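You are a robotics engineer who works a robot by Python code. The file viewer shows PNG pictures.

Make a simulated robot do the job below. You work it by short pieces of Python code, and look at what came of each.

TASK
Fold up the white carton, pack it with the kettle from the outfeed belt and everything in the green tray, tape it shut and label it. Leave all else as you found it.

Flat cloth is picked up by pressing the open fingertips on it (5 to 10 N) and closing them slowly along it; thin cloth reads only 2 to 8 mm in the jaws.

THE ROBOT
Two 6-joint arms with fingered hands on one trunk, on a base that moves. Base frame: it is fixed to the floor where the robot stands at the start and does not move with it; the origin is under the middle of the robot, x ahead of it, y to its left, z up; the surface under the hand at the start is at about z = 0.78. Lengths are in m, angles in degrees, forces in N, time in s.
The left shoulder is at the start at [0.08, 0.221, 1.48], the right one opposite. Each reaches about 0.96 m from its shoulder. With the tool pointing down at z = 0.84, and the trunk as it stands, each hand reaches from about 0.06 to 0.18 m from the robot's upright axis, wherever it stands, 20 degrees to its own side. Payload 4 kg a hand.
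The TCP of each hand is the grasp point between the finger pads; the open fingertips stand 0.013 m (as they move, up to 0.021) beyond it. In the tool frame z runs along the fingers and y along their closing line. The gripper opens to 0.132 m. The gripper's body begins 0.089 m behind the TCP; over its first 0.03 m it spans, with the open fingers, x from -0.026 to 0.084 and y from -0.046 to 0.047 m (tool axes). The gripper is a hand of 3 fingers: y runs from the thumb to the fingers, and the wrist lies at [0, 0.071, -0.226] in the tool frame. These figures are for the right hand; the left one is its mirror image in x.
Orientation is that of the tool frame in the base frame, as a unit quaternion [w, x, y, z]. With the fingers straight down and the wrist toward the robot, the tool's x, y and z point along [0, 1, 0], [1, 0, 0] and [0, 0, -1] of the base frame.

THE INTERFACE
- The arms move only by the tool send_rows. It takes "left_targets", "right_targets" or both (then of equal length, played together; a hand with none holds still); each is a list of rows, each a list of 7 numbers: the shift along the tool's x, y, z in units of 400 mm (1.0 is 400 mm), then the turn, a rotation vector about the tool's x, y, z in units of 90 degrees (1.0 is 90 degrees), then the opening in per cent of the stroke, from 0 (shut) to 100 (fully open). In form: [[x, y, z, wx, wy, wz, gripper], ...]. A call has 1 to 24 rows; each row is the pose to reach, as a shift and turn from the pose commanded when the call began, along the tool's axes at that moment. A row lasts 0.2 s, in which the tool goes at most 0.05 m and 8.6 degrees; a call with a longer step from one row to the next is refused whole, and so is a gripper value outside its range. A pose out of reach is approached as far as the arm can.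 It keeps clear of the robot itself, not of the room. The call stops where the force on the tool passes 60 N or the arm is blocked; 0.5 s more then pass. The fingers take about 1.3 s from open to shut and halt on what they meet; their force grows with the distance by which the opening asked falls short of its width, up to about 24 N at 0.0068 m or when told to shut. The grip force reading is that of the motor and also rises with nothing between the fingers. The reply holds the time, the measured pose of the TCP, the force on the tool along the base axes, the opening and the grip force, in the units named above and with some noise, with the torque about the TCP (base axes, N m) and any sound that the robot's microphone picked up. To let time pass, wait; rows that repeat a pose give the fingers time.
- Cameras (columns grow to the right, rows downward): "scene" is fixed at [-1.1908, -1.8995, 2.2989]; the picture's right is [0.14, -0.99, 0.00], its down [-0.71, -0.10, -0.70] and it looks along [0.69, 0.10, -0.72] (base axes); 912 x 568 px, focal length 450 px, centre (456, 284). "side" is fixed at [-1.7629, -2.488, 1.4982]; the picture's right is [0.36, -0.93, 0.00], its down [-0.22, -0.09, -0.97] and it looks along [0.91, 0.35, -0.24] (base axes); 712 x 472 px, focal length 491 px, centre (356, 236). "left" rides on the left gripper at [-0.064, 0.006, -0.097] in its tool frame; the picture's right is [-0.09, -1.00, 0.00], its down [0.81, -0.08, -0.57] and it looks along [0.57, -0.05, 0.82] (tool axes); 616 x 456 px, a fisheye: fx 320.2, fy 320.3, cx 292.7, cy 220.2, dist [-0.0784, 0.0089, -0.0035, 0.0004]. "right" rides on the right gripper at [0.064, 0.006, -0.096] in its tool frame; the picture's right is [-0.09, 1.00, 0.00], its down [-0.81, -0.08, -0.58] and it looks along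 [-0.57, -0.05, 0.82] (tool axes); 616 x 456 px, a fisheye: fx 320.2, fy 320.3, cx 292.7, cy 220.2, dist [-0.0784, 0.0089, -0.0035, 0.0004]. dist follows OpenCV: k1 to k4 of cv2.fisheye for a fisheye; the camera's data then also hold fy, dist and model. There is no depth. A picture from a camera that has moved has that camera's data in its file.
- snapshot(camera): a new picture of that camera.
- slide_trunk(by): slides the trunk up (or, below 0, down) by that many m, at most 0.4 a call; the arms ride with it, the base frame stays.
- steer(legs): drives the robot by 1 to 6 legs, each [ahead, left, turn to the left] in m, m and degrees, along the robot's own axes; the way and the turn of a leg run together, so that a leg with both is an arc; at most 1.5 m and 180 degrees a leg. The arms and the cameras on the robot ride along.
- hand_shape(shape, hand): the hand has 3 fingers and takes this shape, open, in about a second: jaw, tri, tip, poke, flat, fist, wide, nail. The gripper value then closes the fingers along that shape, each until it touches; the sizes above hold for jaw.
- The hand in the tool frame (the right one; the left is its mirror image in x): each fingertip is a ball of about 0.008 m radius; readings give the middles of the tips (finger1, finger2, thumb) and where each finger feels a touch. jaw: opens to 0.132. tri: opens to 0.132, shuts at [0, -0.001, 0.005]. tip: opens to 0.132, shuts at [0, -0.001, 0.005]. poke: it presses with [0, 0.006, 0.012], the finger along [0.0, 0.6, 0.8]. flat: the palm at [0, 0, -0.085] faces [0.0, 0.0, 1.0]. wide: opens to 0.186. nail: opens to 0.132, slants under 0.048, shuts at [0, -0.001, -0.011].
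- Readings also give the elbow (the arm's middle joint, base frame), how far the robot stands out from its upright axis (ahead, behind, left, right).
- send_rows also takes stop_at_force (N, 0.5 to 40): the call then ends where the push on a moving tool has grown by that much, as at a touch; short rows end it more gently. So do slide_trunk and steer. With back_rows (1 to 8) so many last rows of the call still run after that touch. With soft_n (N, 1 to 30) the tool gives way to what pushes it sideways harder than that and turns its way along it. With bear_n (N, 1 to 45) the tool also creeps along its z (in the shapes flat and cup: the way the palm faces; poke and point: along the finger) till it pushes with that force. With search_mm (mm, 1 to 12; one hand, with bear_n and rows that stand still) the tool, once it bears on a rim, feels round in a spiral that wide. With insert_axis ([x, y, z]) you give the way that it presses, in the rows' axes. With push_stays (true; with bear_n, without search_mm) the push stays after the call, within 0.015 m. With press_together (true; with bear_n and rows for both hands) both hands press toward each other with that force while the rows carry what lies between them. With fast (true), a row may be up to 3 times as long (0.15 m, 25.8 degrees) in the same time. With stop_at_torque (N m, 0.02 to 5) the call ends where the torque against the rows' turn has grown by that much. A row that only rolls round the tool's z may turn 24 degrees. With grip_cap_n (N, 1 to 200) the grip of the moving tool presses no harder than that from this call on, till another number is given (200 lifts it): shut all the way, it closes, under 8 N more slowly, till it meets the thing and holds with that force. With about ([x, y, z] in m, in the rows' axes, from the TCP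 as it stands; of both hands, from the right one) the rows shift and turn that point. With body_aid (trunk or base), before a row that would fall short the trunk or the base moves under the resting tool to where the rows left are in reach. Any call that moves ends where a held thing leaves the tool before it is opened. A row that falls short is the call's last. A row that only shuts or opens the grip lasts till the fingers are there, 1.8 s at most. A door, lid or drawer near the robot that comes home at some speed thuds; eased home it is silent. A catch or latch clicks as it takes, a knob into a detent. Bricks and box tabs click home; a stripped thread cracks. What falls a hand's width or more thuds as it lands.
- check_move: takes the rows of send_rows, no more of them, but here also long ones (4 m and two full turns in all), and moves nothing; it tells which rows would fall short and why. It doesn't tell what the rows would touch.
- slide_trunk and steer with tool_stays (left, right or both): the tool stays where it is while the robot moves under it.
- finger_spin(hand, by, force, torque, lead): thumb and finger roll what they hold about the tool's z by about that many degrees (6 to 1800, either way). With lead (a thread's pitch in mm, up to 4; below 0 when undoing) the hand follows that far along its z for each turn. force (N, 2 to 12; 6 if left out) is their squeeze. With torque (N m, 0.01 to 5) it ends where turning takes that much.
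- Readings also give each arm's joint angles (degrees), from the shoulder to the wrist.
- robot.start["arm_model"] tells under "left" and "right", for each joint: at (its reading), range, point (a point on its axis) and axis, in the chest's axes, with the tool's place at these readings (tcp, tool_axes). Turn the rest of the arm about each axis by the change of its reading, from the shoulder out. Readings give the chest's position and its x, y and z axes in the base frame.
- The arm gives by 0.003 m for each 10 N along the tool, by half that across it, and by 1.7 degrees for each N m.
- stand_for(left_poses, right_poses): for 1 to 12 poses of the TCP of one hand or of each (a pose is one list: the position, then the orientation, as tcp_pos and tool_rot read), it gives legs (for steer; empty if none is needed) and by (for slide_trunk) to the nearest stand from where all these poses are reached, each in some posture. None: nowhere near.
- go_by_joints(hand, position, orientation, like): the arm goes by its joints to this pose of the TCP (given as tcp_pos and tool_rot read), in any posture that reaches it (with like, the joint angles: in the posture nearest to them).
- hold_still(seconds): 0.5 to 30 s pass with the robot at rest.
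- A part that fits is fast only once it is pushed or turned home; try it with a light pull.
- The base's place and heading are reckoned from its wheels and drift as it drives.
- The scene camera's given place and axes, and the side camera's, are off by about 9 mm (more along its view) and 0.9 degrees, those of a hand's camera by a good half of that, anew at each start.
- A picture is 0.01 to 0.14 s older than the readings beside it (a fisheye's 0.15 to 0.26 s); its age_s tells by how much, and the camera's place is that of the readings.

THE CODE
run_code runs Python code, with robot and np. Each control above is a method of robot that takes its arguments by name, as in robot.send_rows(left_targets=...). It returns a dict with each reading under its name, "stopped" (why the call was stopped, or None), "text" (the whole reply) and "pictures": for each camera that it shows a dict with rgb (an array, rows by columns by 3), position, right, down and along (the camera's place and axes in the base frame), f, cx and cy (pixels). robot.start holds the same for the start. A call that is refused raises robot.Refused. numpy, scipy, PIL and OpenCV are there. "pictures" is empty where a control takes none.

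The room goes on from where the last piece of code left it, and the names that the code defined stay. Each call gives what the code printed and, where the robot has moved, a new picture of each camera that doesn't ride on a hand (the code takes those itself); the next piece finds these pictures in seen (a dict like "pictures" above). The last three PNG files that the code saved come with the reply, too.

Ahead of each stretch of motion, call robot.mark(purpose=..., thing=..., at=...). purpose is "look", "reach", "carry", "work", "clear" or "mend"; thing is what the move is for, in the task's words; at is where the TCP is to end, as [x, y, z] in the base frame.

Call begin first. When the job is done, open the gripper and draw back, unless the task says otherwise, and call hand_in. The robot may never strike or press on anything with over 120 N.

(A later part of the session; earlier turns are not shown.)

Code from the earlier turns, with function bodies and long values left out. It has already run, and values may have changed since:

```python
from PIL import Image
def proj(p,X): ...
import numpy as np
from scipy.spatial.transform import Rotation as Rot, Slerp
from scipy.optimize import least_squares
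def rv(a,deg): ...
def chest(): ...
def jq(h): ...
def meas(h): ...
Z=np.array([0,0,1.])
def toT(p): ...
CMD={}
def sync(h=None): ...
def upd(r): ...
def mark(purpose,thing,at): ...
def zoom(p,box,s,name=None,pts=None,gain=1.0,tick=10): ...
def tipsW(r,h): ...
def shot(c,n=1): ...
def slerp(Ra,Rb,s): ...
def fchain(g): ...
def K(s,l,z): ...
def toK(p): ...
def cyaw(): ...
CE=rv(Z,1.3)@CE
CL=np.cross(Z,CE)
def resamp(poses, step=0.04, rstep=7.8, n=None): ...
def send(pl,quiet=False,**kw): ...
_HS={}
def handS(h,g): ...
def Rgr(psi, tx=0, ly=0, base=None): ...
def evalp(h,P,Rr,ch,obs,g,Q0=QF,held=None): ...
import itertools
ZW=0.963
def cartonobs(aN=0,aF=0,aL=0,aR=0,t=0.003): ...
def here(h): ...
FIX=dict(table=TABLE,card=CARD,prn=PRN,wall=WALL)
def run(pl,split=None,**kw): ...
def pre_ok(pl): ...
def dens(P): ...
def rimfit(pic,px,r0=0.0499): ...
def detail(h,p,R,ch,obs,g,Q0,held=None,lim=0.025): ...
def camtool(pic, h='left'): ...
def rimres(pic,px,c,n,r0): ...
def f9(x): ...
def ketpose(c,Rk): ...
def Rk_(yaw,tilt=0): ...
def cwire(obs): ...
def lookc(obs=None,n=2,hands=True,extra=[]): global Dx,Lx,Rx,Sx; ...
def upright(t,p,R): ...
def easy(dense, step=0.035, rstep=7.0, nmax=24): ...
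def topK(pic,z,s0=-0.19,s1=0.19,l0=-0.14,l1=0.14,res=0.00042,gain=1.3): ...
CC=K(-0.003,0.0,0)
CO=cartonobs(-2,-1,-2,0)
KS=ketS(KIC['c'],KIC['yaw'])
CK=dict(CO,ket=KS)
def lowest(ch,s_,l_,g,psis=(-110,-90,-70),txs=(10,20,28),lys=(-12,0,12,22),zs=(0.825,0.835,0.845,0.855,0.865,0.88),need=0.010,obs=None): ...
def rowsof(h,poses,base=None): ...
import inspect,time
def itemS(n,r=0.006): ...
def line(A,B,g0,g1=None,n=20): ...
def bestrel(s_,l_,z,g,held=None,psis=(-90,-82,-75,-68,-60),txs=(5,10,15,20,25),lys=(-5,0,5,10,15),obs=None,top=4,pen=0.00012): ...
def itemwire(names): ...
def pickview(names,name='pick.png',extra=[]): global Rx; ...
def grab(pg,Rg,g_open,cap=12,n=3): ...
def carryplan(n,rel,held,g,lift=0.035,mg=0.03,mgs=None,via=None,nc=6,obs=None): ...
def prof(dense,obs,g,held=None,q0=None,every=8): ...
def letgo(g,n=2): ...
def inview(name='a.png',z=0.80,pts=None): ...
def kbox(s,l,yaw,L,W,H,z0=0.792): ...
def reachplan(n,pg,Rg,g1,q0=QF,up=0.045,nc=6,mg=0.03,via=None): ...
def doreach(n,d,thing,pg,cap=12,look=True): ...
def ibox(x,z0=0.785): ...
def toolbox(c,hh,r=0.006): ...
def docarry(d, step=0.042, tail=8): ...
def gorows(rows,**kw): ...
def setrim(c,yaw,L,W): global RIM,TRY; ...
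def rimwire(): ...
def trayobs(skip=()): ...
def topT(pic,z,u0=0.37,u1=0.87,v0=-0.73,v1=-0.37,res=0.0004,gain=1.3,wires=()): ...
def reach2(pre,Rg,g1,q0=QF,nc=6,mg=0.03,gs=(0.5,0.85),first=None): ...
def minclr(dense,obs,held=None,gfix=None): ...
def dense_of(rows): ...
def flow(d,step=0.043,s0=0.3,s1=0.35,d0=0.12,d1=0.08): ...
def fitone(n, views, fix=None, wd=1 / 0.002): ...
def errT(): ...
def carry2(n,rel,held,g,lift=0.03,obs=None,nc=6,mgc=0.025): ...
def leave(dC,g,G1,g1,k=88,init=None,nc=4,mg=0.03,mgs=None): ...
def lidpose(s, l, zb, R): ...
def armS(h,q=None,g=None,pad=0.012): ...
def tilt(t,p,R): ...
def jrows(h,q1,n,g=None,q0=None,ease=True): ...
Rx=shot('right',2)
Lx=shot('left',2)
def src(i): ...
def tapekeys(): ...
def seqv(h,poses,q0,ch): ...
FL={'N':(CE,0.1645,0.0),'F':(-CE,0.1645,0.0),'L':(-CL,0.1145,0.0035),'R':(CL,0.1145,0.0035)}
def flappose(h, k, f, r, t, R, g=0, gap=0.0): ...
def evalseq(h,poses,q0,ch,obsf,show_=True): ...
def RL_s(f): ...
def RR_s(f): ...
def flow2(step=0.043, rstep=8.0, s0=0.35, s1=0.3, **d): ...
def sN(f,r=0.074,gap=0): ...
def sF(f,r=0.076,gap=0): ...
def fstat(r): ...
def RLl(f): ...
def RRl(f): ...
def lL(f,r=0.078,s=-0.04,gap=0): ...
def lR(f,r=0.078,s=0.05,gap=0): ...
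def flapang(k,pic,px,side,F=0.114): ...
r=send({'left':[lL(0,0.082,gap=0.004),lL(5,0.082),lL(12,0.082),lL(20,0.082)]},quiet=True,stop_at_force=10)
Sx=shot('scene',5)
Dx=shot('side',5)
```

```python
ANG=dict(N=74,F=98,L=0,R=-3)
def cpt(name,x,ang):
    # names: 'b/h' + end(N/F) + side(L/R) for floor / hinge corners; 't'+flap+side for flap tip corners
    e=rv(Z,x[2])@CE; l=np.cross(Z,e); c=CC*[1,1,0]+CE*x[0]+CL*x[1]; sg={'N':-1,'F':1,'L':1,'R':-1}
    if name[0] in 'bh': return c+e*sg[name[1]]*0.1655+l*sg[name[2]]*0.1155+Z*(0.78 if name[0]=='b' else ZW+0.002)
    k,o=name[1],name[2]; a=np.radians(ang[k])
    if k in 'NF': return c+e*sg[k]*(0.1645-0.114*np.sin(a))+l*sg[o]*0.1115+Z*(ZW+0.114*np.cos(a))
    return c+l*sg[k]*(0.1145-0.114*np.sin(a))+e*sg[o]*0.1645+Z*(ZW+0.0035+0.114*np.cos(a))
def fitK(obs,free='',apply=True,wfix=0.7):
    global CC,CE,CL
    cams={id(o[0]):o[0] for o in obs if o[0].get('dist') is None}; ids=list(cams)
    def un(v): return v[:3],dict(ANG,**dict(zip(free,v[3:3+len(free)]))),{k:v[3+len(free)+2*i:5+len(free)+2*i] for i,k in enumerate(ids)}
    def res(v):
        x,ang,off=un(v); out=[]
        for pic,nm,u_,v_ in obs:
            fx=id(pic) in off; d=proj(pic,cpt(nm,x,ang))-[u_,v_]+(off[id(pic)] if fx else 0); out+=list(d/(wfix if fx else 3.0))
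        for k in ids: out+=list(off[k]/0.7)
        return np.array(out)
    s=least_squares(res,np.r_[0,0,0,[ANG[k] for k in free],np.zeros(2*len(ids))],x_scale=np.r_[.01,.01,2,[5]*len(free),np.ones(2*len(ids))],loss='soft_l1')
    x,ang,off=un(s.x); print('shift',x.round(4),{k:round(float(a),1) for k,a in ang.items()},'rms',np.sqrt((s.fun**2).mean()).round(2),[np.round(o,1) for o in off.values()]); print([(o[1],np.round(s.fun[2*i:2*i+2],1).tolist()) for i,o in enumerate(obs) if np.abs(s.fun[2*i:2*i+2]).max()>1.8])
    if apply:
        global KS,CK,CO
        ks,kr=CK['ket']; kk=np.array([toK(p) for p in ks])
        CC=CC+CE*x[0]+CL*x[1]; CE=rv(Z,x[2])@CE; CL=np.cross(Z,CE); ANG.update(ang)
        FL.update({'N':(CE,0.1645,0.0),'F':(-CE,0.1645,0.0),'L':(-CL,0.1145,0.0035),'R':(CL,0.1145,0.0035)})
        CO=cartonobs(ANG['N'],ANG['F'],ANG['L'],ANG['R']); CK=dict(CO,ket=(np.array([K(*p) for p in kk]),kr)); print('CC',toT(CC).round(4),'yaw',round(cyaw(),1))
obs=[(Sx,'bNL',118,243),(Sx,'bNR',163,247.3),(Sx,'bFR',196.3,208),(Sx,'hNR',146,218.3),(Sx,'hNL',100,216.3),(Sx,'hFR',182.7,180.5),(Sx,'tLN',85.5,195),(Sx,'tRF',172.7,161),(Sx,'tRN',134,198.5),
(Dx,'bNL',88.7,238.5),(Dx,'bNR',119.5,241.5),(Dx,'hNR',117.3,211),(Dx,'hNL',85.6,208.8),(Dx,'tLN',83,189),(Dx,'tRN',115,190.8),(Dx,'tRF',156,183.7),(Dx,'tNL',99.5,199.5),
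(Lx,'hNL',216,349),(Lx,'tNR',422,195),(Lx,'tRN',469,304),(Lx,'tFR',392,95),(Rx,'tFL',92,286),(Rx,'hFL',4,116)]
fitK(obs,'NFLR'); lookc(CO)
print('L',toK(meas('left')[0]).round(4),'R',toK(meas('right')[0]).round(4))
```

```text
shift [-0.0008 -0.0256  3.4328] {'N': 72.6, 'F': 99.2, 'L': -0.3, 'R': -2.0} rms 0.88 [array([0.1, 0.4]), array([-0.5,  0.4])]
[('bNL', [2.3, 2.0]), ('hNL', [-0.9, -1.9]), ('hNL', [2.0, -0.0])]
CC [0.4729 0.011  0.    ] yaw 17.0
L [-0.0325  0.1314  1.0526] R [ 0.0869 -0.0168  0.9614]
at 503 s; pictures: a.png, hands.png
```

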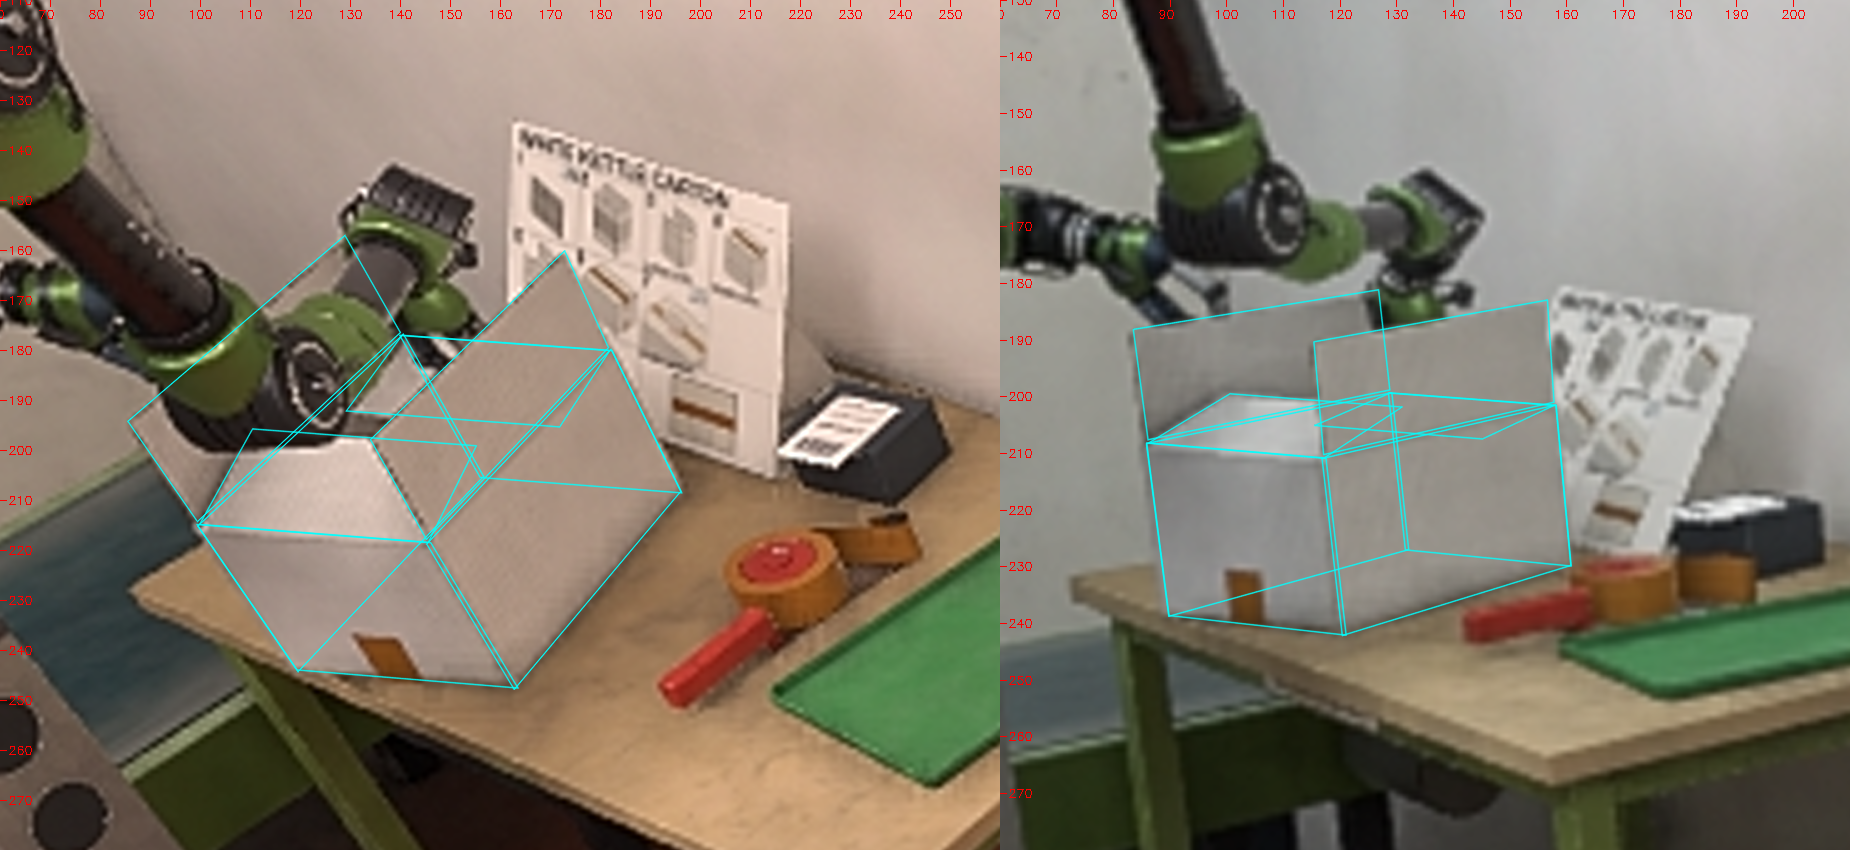

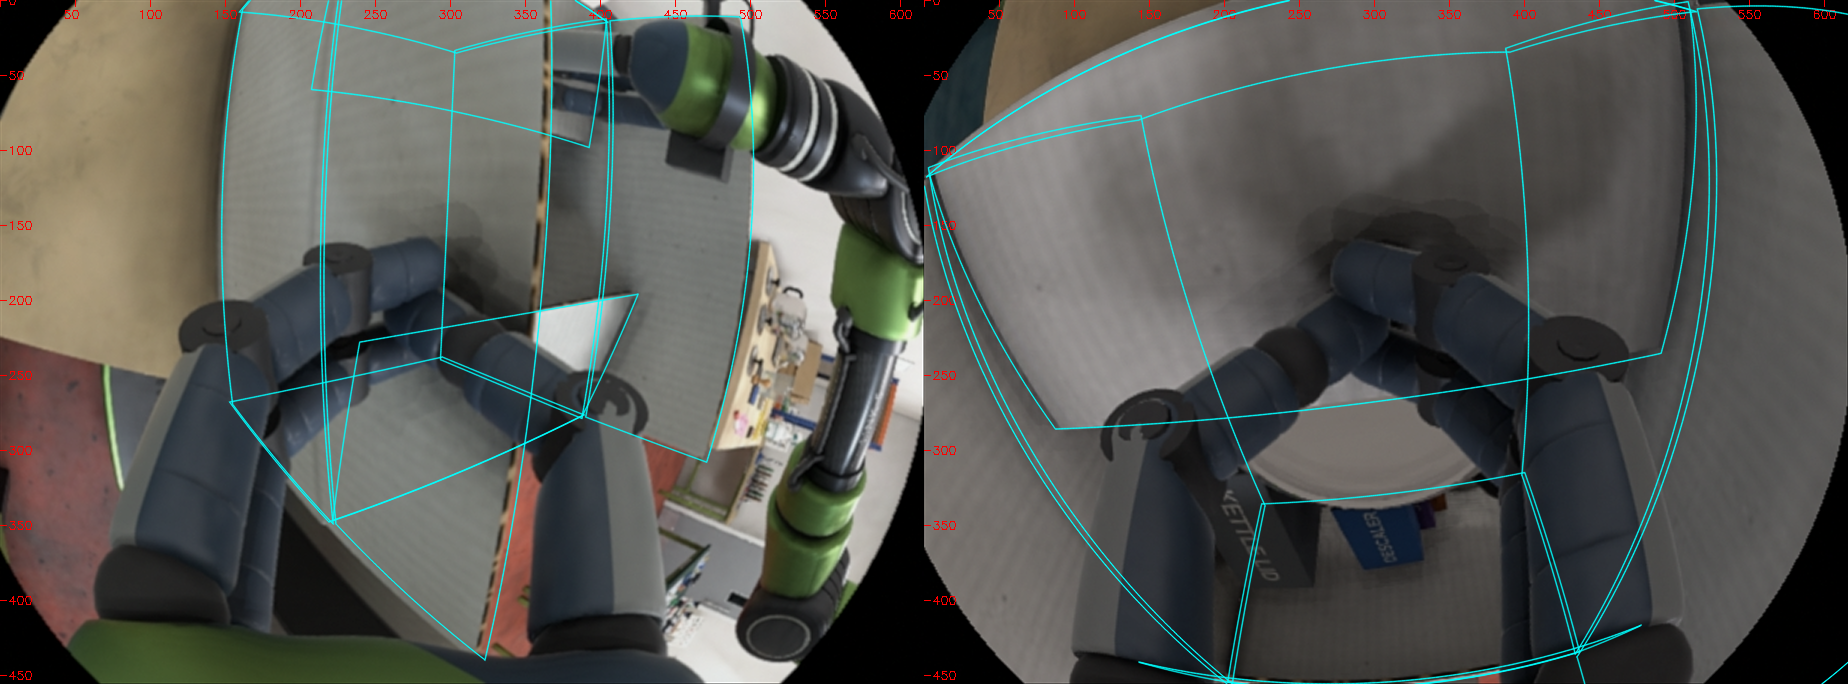

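```python
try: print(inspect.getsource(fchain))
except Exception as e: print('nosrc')
print(np.round(handS('right',121)[0][:7],4).tolist())
_fchain0=fchain
def fchain(g):
    if g<=100: return _fchain0(g)
    c,rad=_fchain0(100); c=np.array(c,float); f=(g-100)/40.9
    return c+f*np.array([[0.027,-0.017],[0.022,-0.014],[0.013,-0.008],[0,0]]),rad
_HS.clear(); print(np.round(handS('right',121)[0][:7],4).tolist())
ch=chest(); sync('left')
fl_=(0,15,30,45,50)
QL_,SLl,rLl=evalseq('left',[lL(f,0.08,-0.035) for f in fl_],jq('left'),ch,lambda i:cartonobs(aN=104,aF=104,aL=fl_[i],aR=-2))
for psi,tx,ly,l_ in ((-155,0,8,-0.012),(-160,0,12,-0.005),(-150,0,5,-0.018),(-155,5,8,-0.012),(-155,-5,8,-0.012)):
    Rh=Rgr(psi,tx,ly,CE); print(psi,tx,ly,l_)
    evalseq('right',[(K(0.004,l_,z),Rh,121) for z in (1.03,0.948,0.948)],[-22,0,100,-155,50,-20],ch,lambda i:dict({k:v for k,v in cartonobs(aN=104,aF=104,aL=(0,40,50)[i],aR=-2).items() if k not in('fF','fN')},L=(SLl[(0,3,4)[i]],rLl)))
```

```text
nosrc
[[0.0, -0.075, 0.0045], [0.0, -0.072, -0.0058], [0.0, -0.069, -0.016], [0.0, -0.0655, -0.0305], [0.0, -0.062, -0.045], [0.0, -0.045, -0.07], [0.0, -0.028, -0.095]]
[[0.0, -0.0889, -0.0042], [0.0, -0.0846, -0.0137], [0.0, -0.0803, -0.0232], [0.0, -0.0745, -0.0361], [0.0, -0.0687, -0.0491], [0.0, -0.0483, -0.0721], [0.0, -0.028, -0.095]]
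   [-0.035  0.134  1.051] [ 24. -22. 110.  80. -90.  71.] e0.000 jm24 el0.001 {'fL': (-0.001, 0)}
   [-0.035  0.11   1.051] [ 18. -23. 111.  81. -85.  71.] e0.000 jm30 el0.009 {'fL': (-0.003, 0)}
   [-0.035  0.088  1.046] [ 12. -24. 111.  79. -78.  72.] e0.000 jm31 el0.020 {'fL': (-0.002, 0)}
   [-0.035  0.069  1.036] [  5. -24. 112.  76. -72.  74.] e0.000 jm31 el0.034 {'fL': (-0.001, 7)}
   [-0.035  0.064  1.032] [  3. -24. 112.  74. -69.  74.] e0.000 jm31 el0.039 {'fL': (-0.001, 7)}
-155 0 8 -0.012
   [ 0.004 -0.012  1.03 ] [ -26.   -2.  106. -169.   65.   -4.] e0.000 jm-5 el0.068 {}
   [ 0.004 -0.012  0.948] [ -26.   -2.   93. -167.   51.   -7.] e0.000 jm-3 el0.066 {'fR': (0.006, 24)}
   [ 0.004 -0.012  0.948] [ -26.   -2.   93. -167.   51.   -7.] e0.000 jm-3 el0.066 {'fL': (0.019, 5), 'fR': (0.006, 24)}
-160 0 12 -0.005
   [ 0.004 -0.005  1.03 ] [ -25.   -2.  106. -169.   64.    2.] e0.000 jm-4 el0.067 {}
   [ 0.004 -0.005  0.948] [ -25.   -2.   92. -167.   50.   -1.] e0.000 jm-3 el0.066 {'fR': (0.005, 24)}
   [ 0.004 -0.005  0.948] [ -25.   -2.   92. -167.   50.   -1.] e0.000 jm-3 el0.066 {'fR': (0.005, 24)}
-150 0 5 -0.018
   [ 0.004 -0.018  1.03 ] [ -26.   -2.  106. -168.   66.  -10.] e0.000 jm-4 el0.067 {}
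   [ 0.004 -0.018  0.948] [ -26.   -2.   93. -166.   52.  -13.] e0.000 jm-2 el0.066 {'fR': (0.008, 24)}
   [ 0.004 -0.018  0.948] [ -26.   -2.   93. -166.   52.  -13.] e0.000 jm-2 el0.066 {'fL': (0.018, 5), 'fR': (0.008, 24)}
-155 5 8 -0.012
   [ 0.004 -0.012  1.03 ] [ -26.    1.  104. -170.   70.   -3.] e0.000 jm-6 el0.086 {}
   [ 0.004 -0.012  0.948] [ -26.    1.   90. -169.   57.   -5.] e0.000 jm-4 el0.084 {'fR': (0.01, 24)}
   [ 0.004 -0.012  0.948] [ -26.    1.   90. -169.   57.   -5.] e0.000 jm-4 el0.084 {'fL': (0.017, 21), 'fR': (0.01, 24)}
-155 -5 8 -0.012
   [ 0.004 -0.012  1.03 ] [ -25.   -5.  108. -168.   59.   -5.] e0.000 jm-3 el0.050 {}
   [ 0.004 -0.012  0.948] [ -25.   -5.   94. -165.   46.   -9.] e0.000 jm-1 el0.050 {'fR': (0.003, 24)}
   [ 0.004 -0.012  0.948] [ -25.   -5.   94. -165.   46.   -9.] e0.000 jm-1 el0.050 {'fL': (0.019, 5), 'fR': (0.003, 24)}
at 503 s; pictures: none, as the robot has not moved
```

```python
res_=[]
oA={k:v for k,v in cartonobs(aN=104,aF=104,aL=42,aR=-2).items() if k not in('fF','fN')}
for g in (121,132,140):
  tips=handS('right',g)[0][[0,7,14]]
  C=list(itertools.product((-135,-140,-145,-150,-155),(-5,0,5,10),(5,10,15,20),(-0.02,-0.01,0,0.01)))
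  Rr=np.array([Rgr(a,b,c,CE) for a,b,c,_ in C]); P=np.array([K(0.004,c[3],0.946) for c in C])
  d,Q=evalp('right',P,Rr,ch,oA,g,Q0=np.array([-26,-2,93,-160,51,-15.])); d2,Q2=evalp('right',P+Z*0.08,Rr,ch,{'t':FIX['table']},g,Q0=np.array([-26,-2,106,-160,65,-15.]))
  for c,dd,d2_,q,q2,p,R in zip(C,d,d2,Q,Q2,P,Rr):
    tk=np.array([toK(p+R@t) for t in tips]); sm=min(tk[0,0]-0.004,-tk[1:,0].mean()+0.004)
    if dd>0 and d2_>0 and sm>0.071: res_.append((round(float(dd),3),g,c,round(sm,3),q.round().tolist(),q2[3].round(),tk.round(3).tolist()))
res_.sort(key=lambda x:-x[0])
for x in res_[:10]: print(x)
```

```text
(0.019, 121, (-145, 0, 20, 0.01), np.float64(0.072), [-21.0, 2.0, 85.0, -146.0, 57.0, -24.0], np.float64(-150.0), [[0.078, 0.06, 0.95], [-0.061, -0.051, 0.946], [-0.074, -0.033, 0.954]])
(0.019, 132, (-140, 0, 15, 0), np.float64(0.072), [-21.0, 2.0, 87.0, -148.0, 59.0, -29.0], np.float64(-151.0), [[0.079, 0.06, 0.955], [-0.061, -0.072, 0.951], [-0.076, -0.055, 0.958]])
(0.019, 132, (-145, 0, 20, 0.01), np.float64(0.077), [-21.0, 2.0, 85.0, -146.0, 57.0, -24.0], np.float64(-150.0), [[0.084, 0.063, 0.954], [-0.067, -0.057, 0.95], [-0.079, -0.038, 0.958]])
(0.019, 140, (-140, 0, 15, 0), np.float64(0.076), [-21.0, 2.0, 87.0, -148.0, 59.0, -29.0], np.float64(-151.0), [[0.084, 0.063, 0.958], [-0.064, -0.076, 0.955], [-0.079, -0.059, 0.961]])
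(0.019, 140, (-145, 0, 20, 0.01), np.float64(0.081), [-21.0, 2.0, 85.0, -146.0, 57.0, -24.0], np.float64(-150.0), [[0.089, 0.065, 0.957], [-0.07, -0.061, 0.953], [-0.083, -0.042, 0.961]])
(0.018, 121, (-145, -5, 15, 0.01), np.float64(0.072), [-22.0, -1.0, 89.0, -148.0, 51.0, -26.0], np.float64(-152.0), [[0.077, 0.06, 0.958], [-0.061, -0.051, 0.939], [-0.075, -0.033, 0.945]])
(0.018, 121, (-150, -5, 15, 0.01), np.float64(0.076), [-23.0, -2.0, 90.0, -152.0, 48.0, -19.0], np.float64(-156.0), [[0.081, 0.053, 0.958], [-0.066, -0.045, 0.939], [-0.078, -0.025, 0.945]])
(0.018, 132, (-140, -5, 10, 0), np.float64(0.073), [-23.0, -2.0, 91.0, -149.0, 52.0, -31.0], np.float64(-153.0), [[0.078, 0.06, 0.963], [-0.061, -0.072, 0.944], [-0.077, -0.054, 0.948]])
(0.018, 132, (-145, -5, 15, 0.01), np.float64(0.078), [-22.0, -1.0, 89.0, -148.0, 51.0, -26.0], np.float64(-152.0), [[0.083, 0.063, 0.963], [-0.067, -0.057, 0.943], [-0.081, -0.038, 0.949]])
(0.018, 132, (-150, -5, 15, 0.01), np.float64(0.082), [-23.0, -2.0, 90.0, -152.0, 48.0, -19.0], np.float64(-156.0), [[0.087, 0.056, 0.963], [-0.072, -0.05, 0.943], [-0.084, -0.03, 0.949]])
at 503 s; pictures: none, as the robot has not moved
```

```python
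gH=130; Rh=Rgr(-148,-2,16,CE); thumb=lambda g:handS('right',g)[0][0]
pH=K(0.004,0.004,0.946); th1=pH+Rh@thumb(gH)
p0,R0=CMD['right']; th0=p0+R0@thumb(0); print(toK(th0).round(3),toK(th1).round(3))
dR=[]
for f in np.linspace(0,1,61):
    a=np.clip((f-0.08)/0.55,0,1); a=a*a*(3-2*a); R=slerp(R0,Rh,a); g=gH*np.clip((f-0.12)/0.5,0,1)
    z=np.interp(f,(0,0.12,0.25,0.45,0.62,0.72,1),(th0[2],th0[2]+0.035,1.018,1.03,1.03,1.022,0.968))
    t_=th0+(th1-th0)*a; t_[2]=z; dR.append((t_-R@thumb(g),R,g))
rows=[dR[i] for i in (3,7,11,15,19,22,25,28,31,34,38,43,48,52,56,60)]
print(np.round([(np.linalg.norm(b[0]-a[0]),np.degrees(Rot.from_matrix(a[1].T@b[1]).magnitude())) for a,b in zip([CMD['right']]+rows[:-1],rows)],3).T)
o=cartonobs(aN=72.6,aF=62,aL=0,aR=-2)
_=evalseq('right',rows,jq('right'),ch,lambda i:dict({k:v for k,v in o.items() if k!='fF'},L=armS('left',pad=0)))
```

```text
[ 0.089 -0.009  0.956] [0.085 0.052 0.957]
[[0.015 0.019 0.015 0.014 0.01  0.011 0.012 0.013 0.013 0.013 0.012 0.007 0.016 0.013 0.013 0.013]
 [0.    0.75  4.704 7.945 9.926 7.989 7.865 7.21  6.024 4.308 2.163 0.    0.    0.    0.    0.   ]]
   [ 0.087 -0.018  0.975] [ -20.   12.   81. -143.   75.  -80.] e0.000 jm21 el0.151 {}
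   [ 0.087 -0.017  0.995] [ -20.   11.   84. -143.   77.  -78.] e0.000 jm20 el0.151 {}
   [ 0.085 -0.022  1.008] [ -19.   11.   87. -143.   78.  -73.] e0.000 jm20 el0.149 {}
   [ 0.079 -0.025  1.021] [ -18.   10.   90. -143.   78.  -64.] e0.000 jm20 el0.145 {'fR': (0.018, 11)}
   [ 0.07  -0.023  1.024] [ -18.    9.   92. -144.   75.  -54.] e0.000 jm19 el0.137 {'fR': (0.015, 11)}
   [ 0.06  -0.02   1.026] [ -18.    8.   94. -146.   73.  -46.] e0.000 jm18 el0.128 {}
   [ 0.049 -0.015  1.028] [ -19.    6.   96. -147.   71.  -37.] e0.000 jm16 el0.118 {}
   [ 0.037 -0.009  1.03 ] [ -20.    4.   98. -150.   69.  -29.] e0.000 jm14 el0.107 {}
   [ 0.025 -0.003  1.029] [ -21.    2.  100. -152.   67.  -22.] e0.000 jm12 el0.097 {}
   [0.014 0.003 1.024] [ -22.    1.  101. -153.   65.  -17.] e0.000 jm10 el0.086 {'fN': (0.013, 7)}
   [0.004 0.004 1.018] [ -22.   -1.  101. -154.   64.  -15.] e0.000 jm9 el0.076 {'fN': (0.013, 7)}
   [0.004 0.004 1.011] [ -22.   -1.  100. -154.   63.  -15.] e0.000 jm10 el0.076 {'fN': (0.007, 7), 'fR': (0.018, 24)}
   [0.004 0.004 0.996] [ -22.   -1.   98. -153.   60.  -16.] e0.000 jm10 el0.075 {'fN': (-0.008, 7), 'fR': (0.016, 24)}
   [0.004 0.004 0.983] [ -22.   -1.   95. -153.   59.  -18.] e0.000 jm11 el0.075 {'fN': (-0.01, 14), 'fR': (0.015, 24)}
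   [0.004 0.004 0.97 ] [ -22.   -1.   93. -152.   57.  -19.] e0.000 jm12 el0.076 {'fN': (-0.009, 16), 'fR': (0.015, 24)}
   [0.004 0.004 0.957] [ -22.   -1.   91. -151.   55.  -20.] e0.000 jm12 el0.077 {'fN': (-0.013, 17), 'fR': (0.014, 24)}
at 503 s; pictures: none, as the robot has not moved
```

```python
rows=resamp([(p0,R0,0)]+dR[1:],step=0.017,rstep=7.0); n=len(rows); print(n)
pL,RL_=CMD['left']; back=lL(0,0.080,-0.035,gap=0.006)
pl={'right':rows,'left':[(pL+(back[0]-pL)*min(1,(i+1)/3),slerp(RL_,back[1],min(1,(i+1)/3)),0) for i in range(n)]}
if pre_ok(pl):
    mark('mend','short top flaps of the white carton: hold both down',rows[-1][0])
    r=send(pl,quiet=True); fstat(r); print(r['right_fingertips'],[np.round(toK(x),3) for x in tipsW(r,'right')],r.get('heard'))
    time.sleep(0.3); lookc(cartonobs(aN=95,aF=95,aL=0,aR=-2))
```

```text
15
    left K [-0.0328  0.1371  1.0508] F(K) [-0.1  0.1  0.4] 
    right K [0.0031 0.0054 0.9571] F(K) [1.3 0.8 1.6] [None, None, [0.0016, -0.0937, -0.0004]]
[[0.0113, 0.0912, -0.006], [-0.0123, 0.0946, -0.0085], [-0.0011, -0.0927, -0.0081]] [array([-0.068, -0.053,  0.956]), array([-0.083, -0.037,  0.965]), array([0.082, 0.053, 0.969])] None
at 515 s; pictures: scene, side, a.png, hands.png
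```

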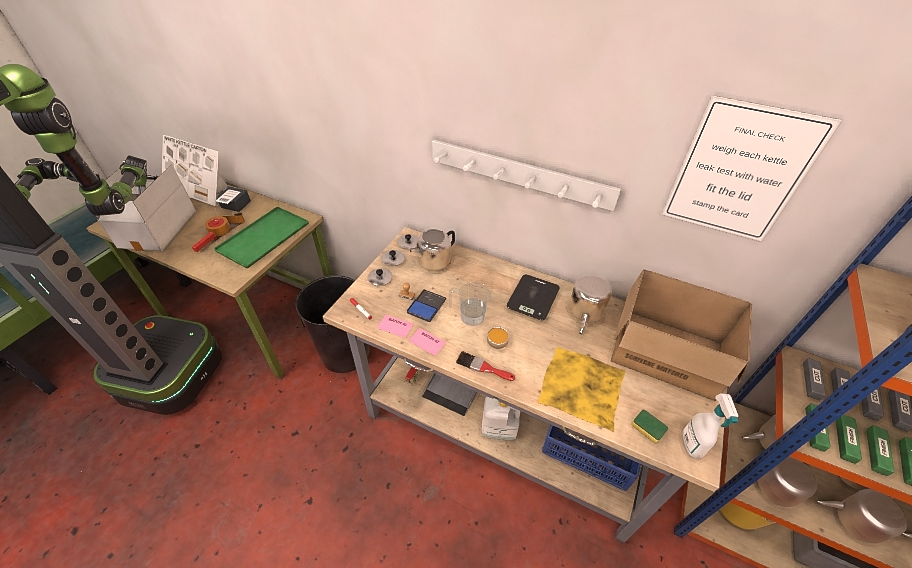

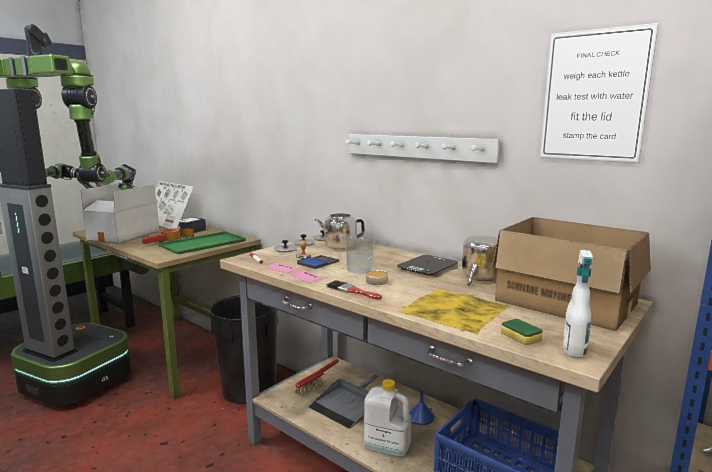

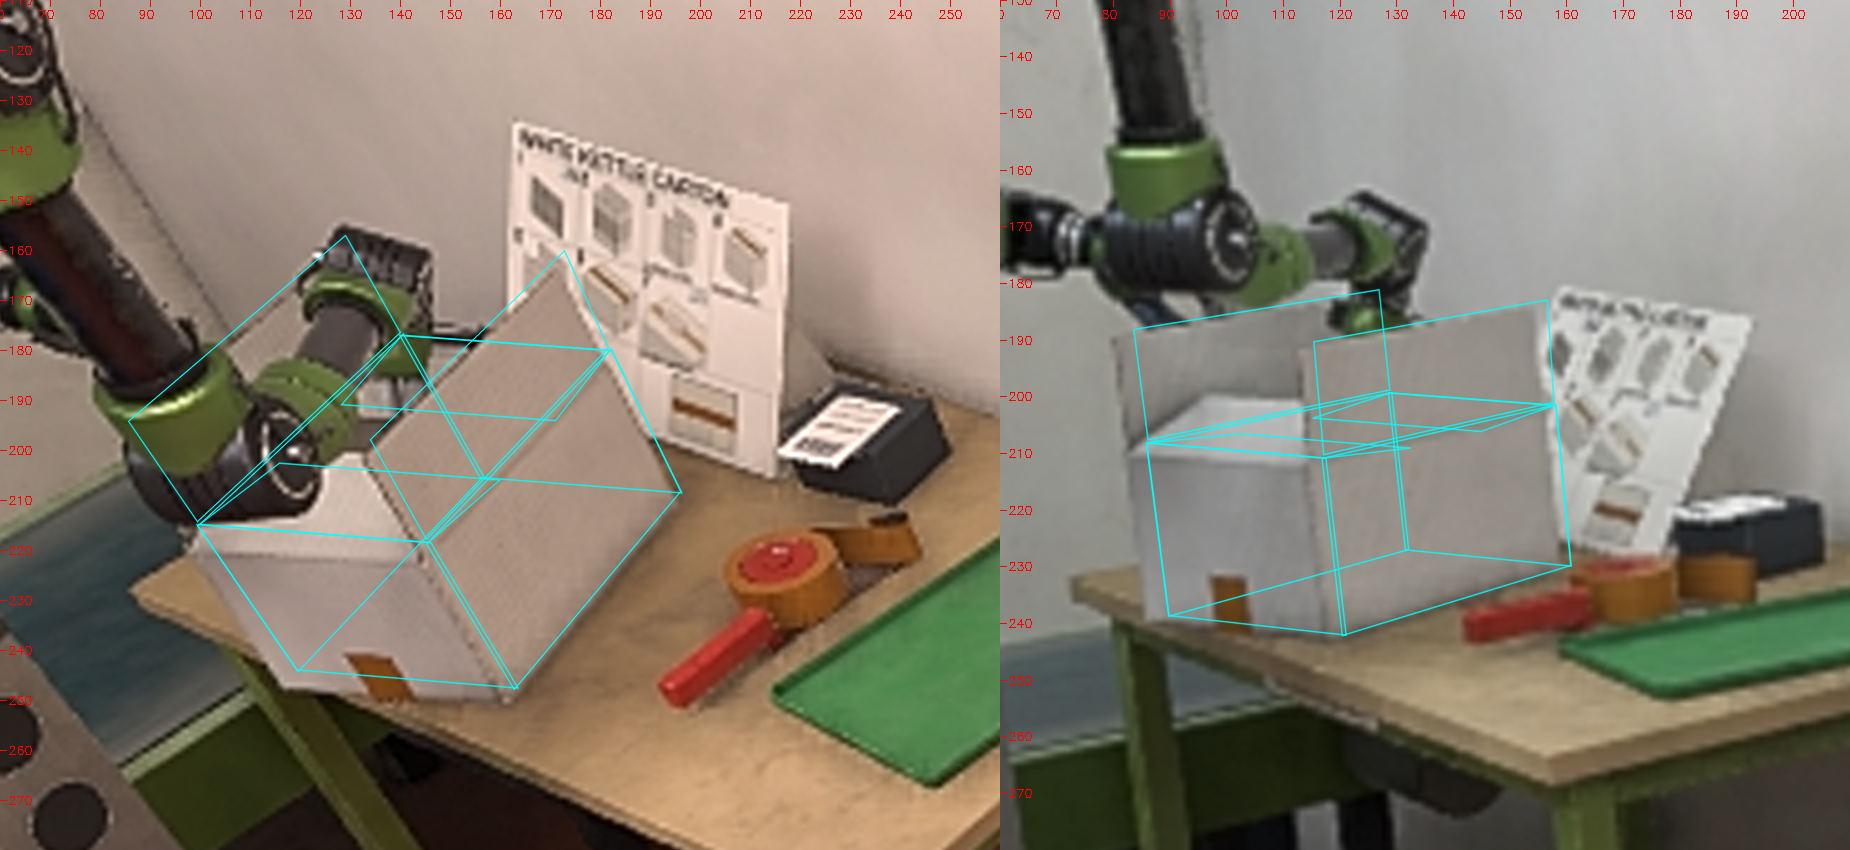

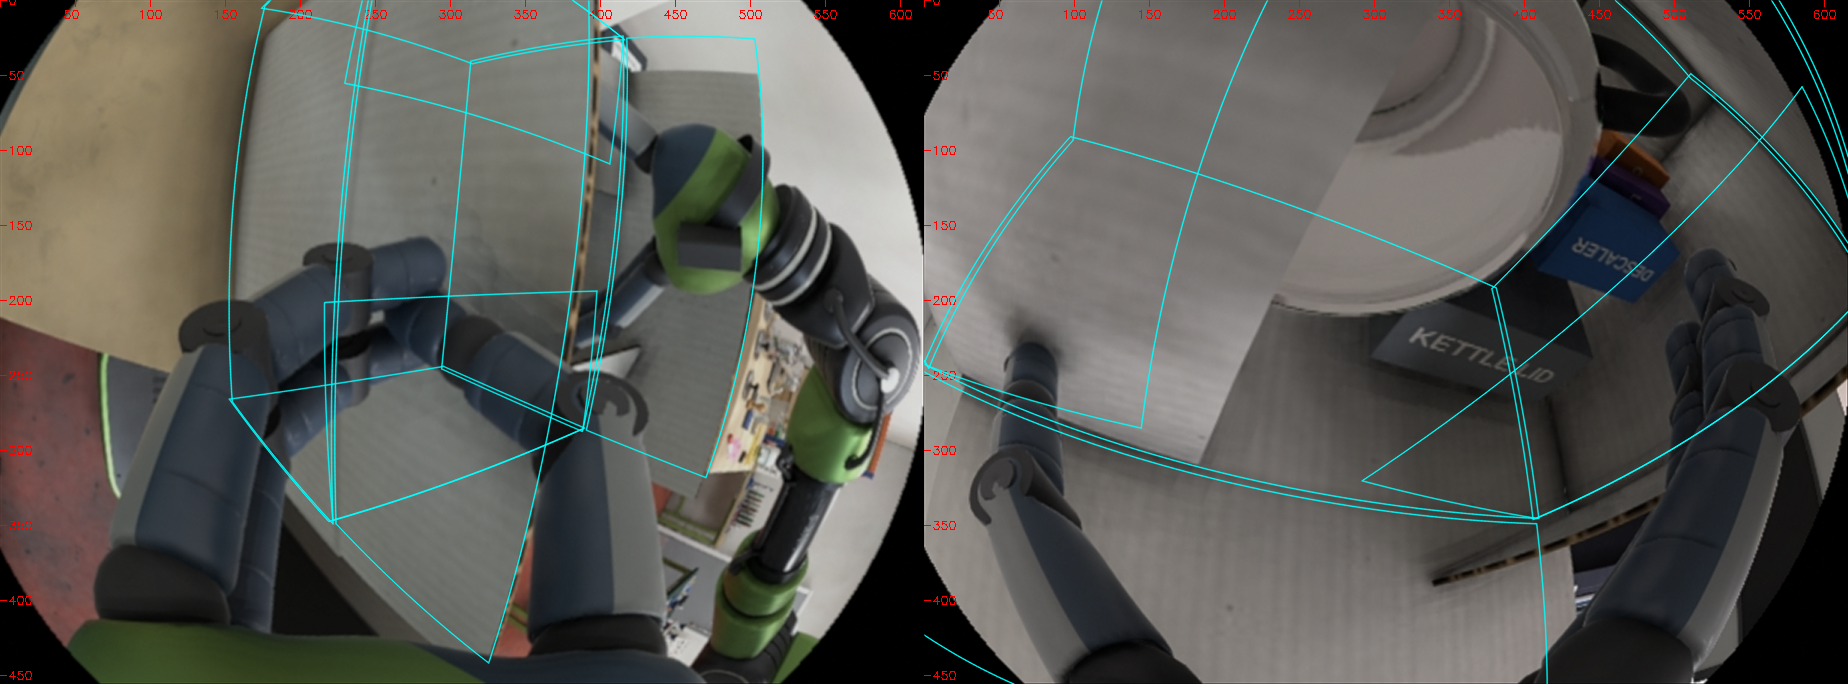

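```python
import inspect, time
print(ANG)
lookc(CO)
for h in ('left','right'): print(h,toK(meas(h)[0]).round(4),jq(h).round())
a=zoom(Sx,(80,140,200,270),7,tick=5); b=zoom(Dx,(65,160,185,265),8,tick=5)
Image.fromarray(np.hstack([a[:840],b[:840]])).save('b.png')
```

```text
{'N': np.float64(72.63997464857833), 'F': np.float64(99.23762043302017), 'L': np.float64(-0.3185310760480827), 'R': np.float64(-2.028611841479809)}
left [-0.0328  0.1371  1.0508] [ 25. -22. 111.  80. -92.  71.]
right [0.0031 0.0054 0.9571] [ -22.   -2.   92. -152.   54.  -20.]
at 521 s; pictures: a.png, hands.png, b.png
```

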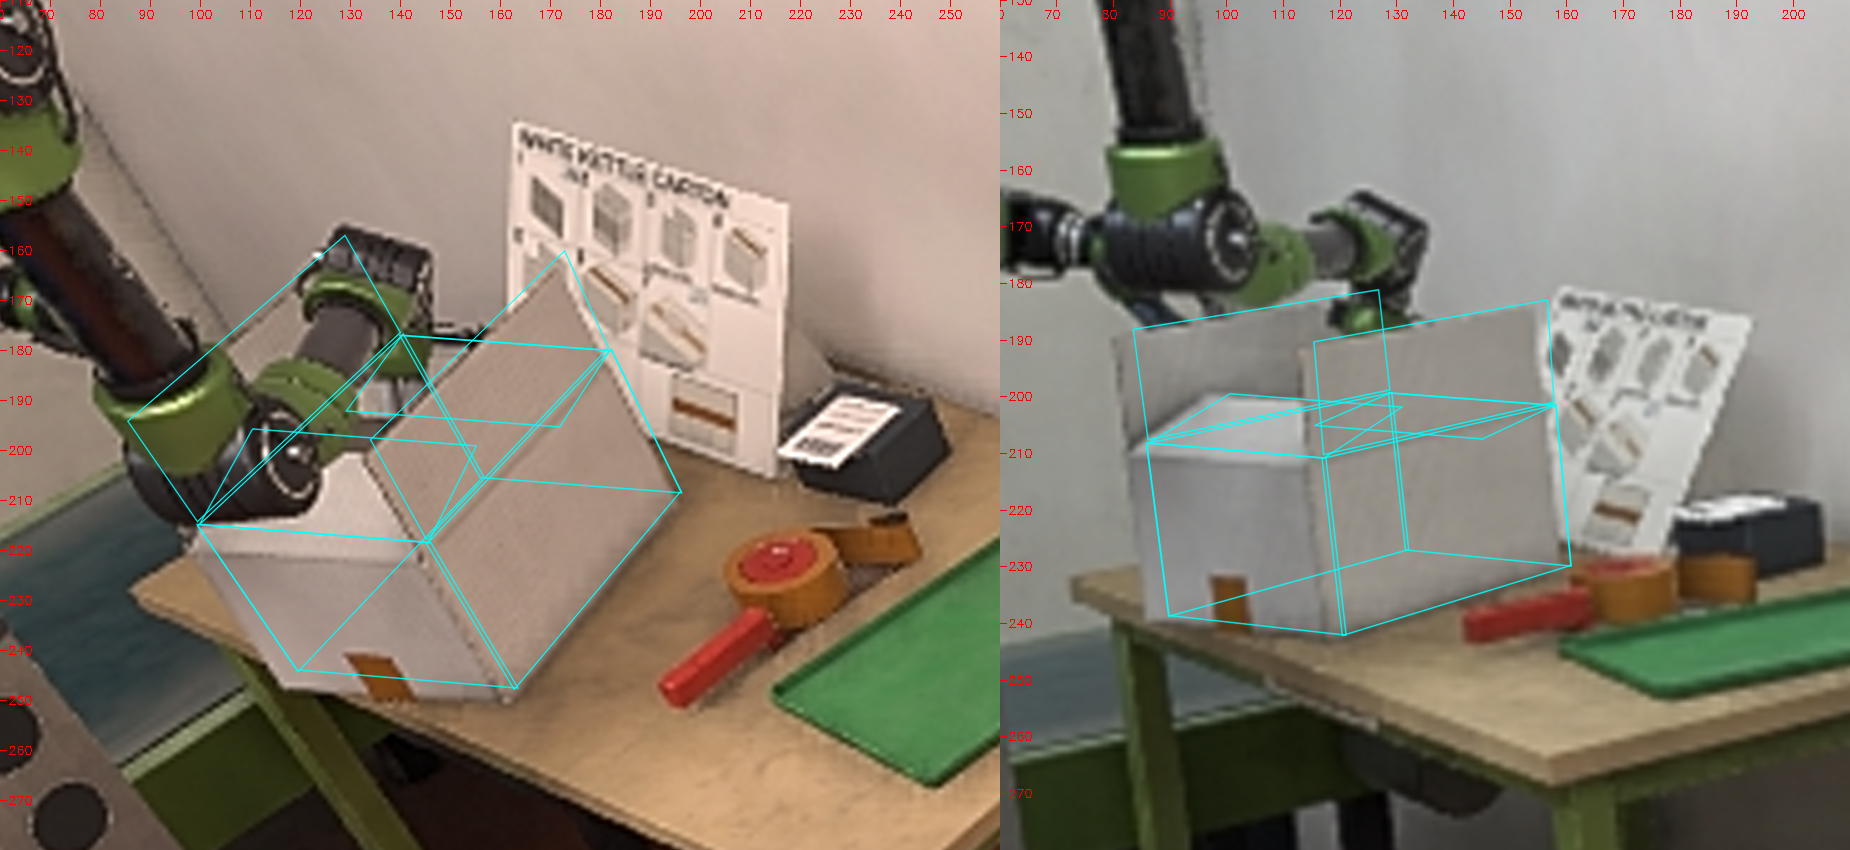

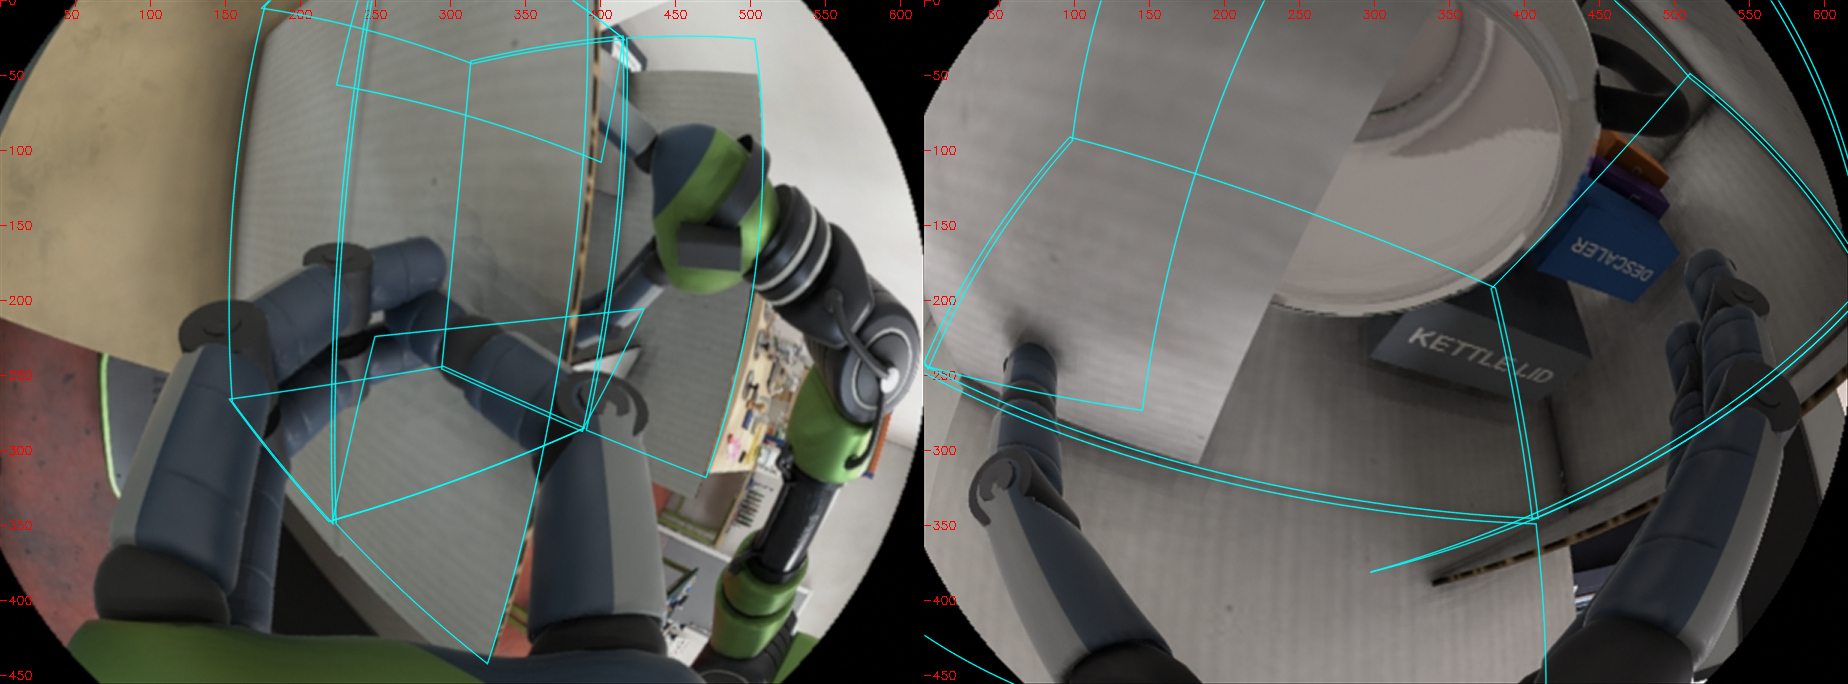

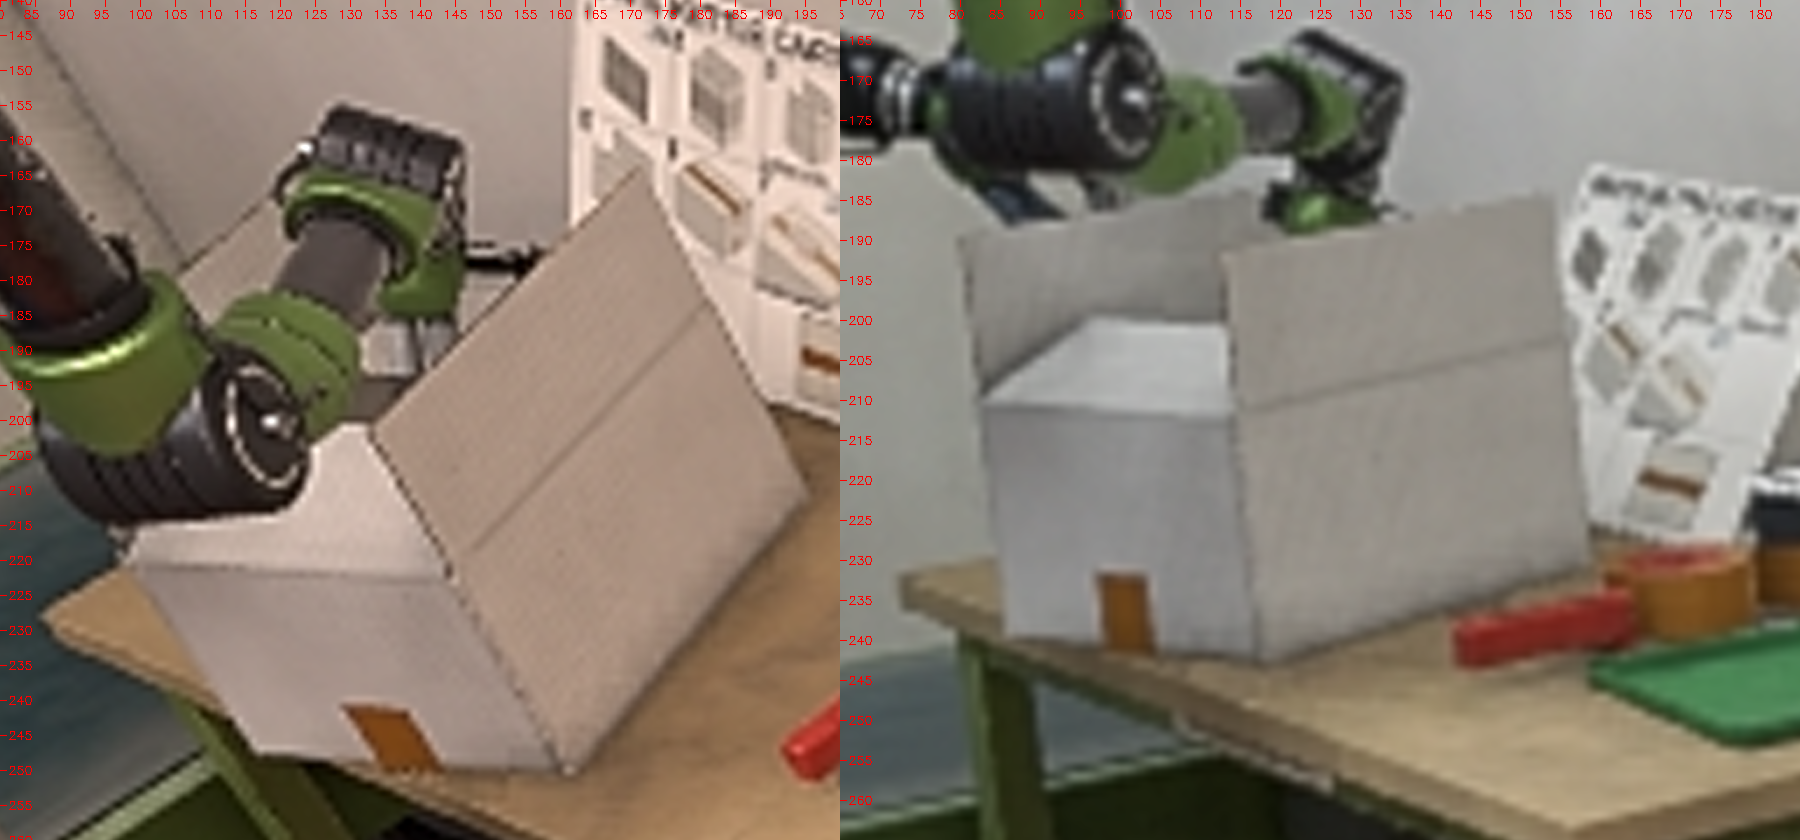

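```python
obs=[(Sx,'bNR',161.4,250.3),(Sx,'bNL',116.4,247.1),(Sx,'hNR',144.1,222.6),(Sx,'hNL',97.7,220.4),(Sx,'tRN',133,201.7),(Sx,'tRF',171.7,163.7),(Sx,'bFR',195.6,210.7),
(Dx,'bNL',85.6,239.4),(Dx,'bNR',117.75,242.75),(Dx,'hNL',82.6,210.25),(Dx,'hNR',114.75,211.9),(Dx,'tLN',79.75,189.6),(Dx,'tRN',113.25,192),(Dx,'tRF',153.75,184.5),(Dx,'tNL',96.25,199.6),
(Rx,'tNL',340,387.3),(Rx,'tFL',184.7,308.7)]
fitK(obs,'NFLR')
lookc(CO)
for h in ('left','right'): print(h,toK(meas(h)[0]).round(4),jq(h).round())
r=robot.hold_still(seconds=0.5); upd(r); print(r['text'])
```

```text
shift [-0.0259 -0.0036  0.7164] {'N': 69.9, 'F': 89.9, 'L': -0.5, 'R': -4.2} rms 0.94 [array([0.3, 0.3]), array([-0.4,  0.5])]
[('hNL', [-1.1, -2.7])]
CC [0.4491 0.     0.    ] yaw 17.7
left [-0.0052  0.1407  1.0508] [ 25. -22. 111.  80. -92.  71.]
right [0.0291 0.0087 0.9571] [ -22.   -2.   92. -152.   54.  -20.]
t: 529.8
left_tcp_pos: [0.4217, 0.0239, 1.0511]
left_tool_rot: [0.183, -0.077, 0.928, -0.316]
left_force: [-0.1, -0.4, 0.8]
left_mean force: [-0.55, 0.19, 0.05]
left_torque: [-0.03, -0.03, -0.03]
left_grip_width: 0.0001
left_grip_force: 23.7
left_shape: wide
left_fingertips: [[-0.0119, 0.0006, 0.0038], [0.0124, 0.001, 0.0038], [0.0, -0.0007, 0.0011]]
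left_joint angles: [25.4, -22.3, 0.0, 110.7, 80.3, -92.0, 70.8]
left_elbow: [0.0115, 0.0822, 1.2192]
right_tcp_pos: [0.462, -0.1066, 0.9571]
right_tool_rot: [-0.082, 0.875, -0.463, -0.113]
right_force: [0.3, -0.5, 2.6]
right_mean force: [-0.11, 0.0, 1.21]
right_torque: [0.07, -0.12, -0.01]
right_grip_width: 0.1716
right_grip_force: 0.1
right_shape: wide
right_fingertips: [[0.012, 0.094, -0.0079], [-0.0119, 0.0942, -0.0069], [0.0002, -0.0945, -0.009]]
right_touch: [-, -, [0.0019, -0.0951, -0.0013]]
right_joint angles: [-22.5, -1.6, 0.0, 92.3, -151.6, 54.4, -19.5]
right_elbow: [0.1046, -0.3099, 1.2035]
trunk travel left (down, up): [-0.835, 0.005]
robot x, y, heading: [0.0159, -0.0938, -4.4]
stands out: [0.537, 0.29, 0.377, 0.314]
chest position: [0.0174, -0.0904, 1.5819]
chest axes: [[0.997, -0.0774, -0.0011], [0.0774, 0.997, -0.0003], [0.0011, 0.0002, 1.0]]
at 530 s; pictures: scene, side, a.png, hands.png
```

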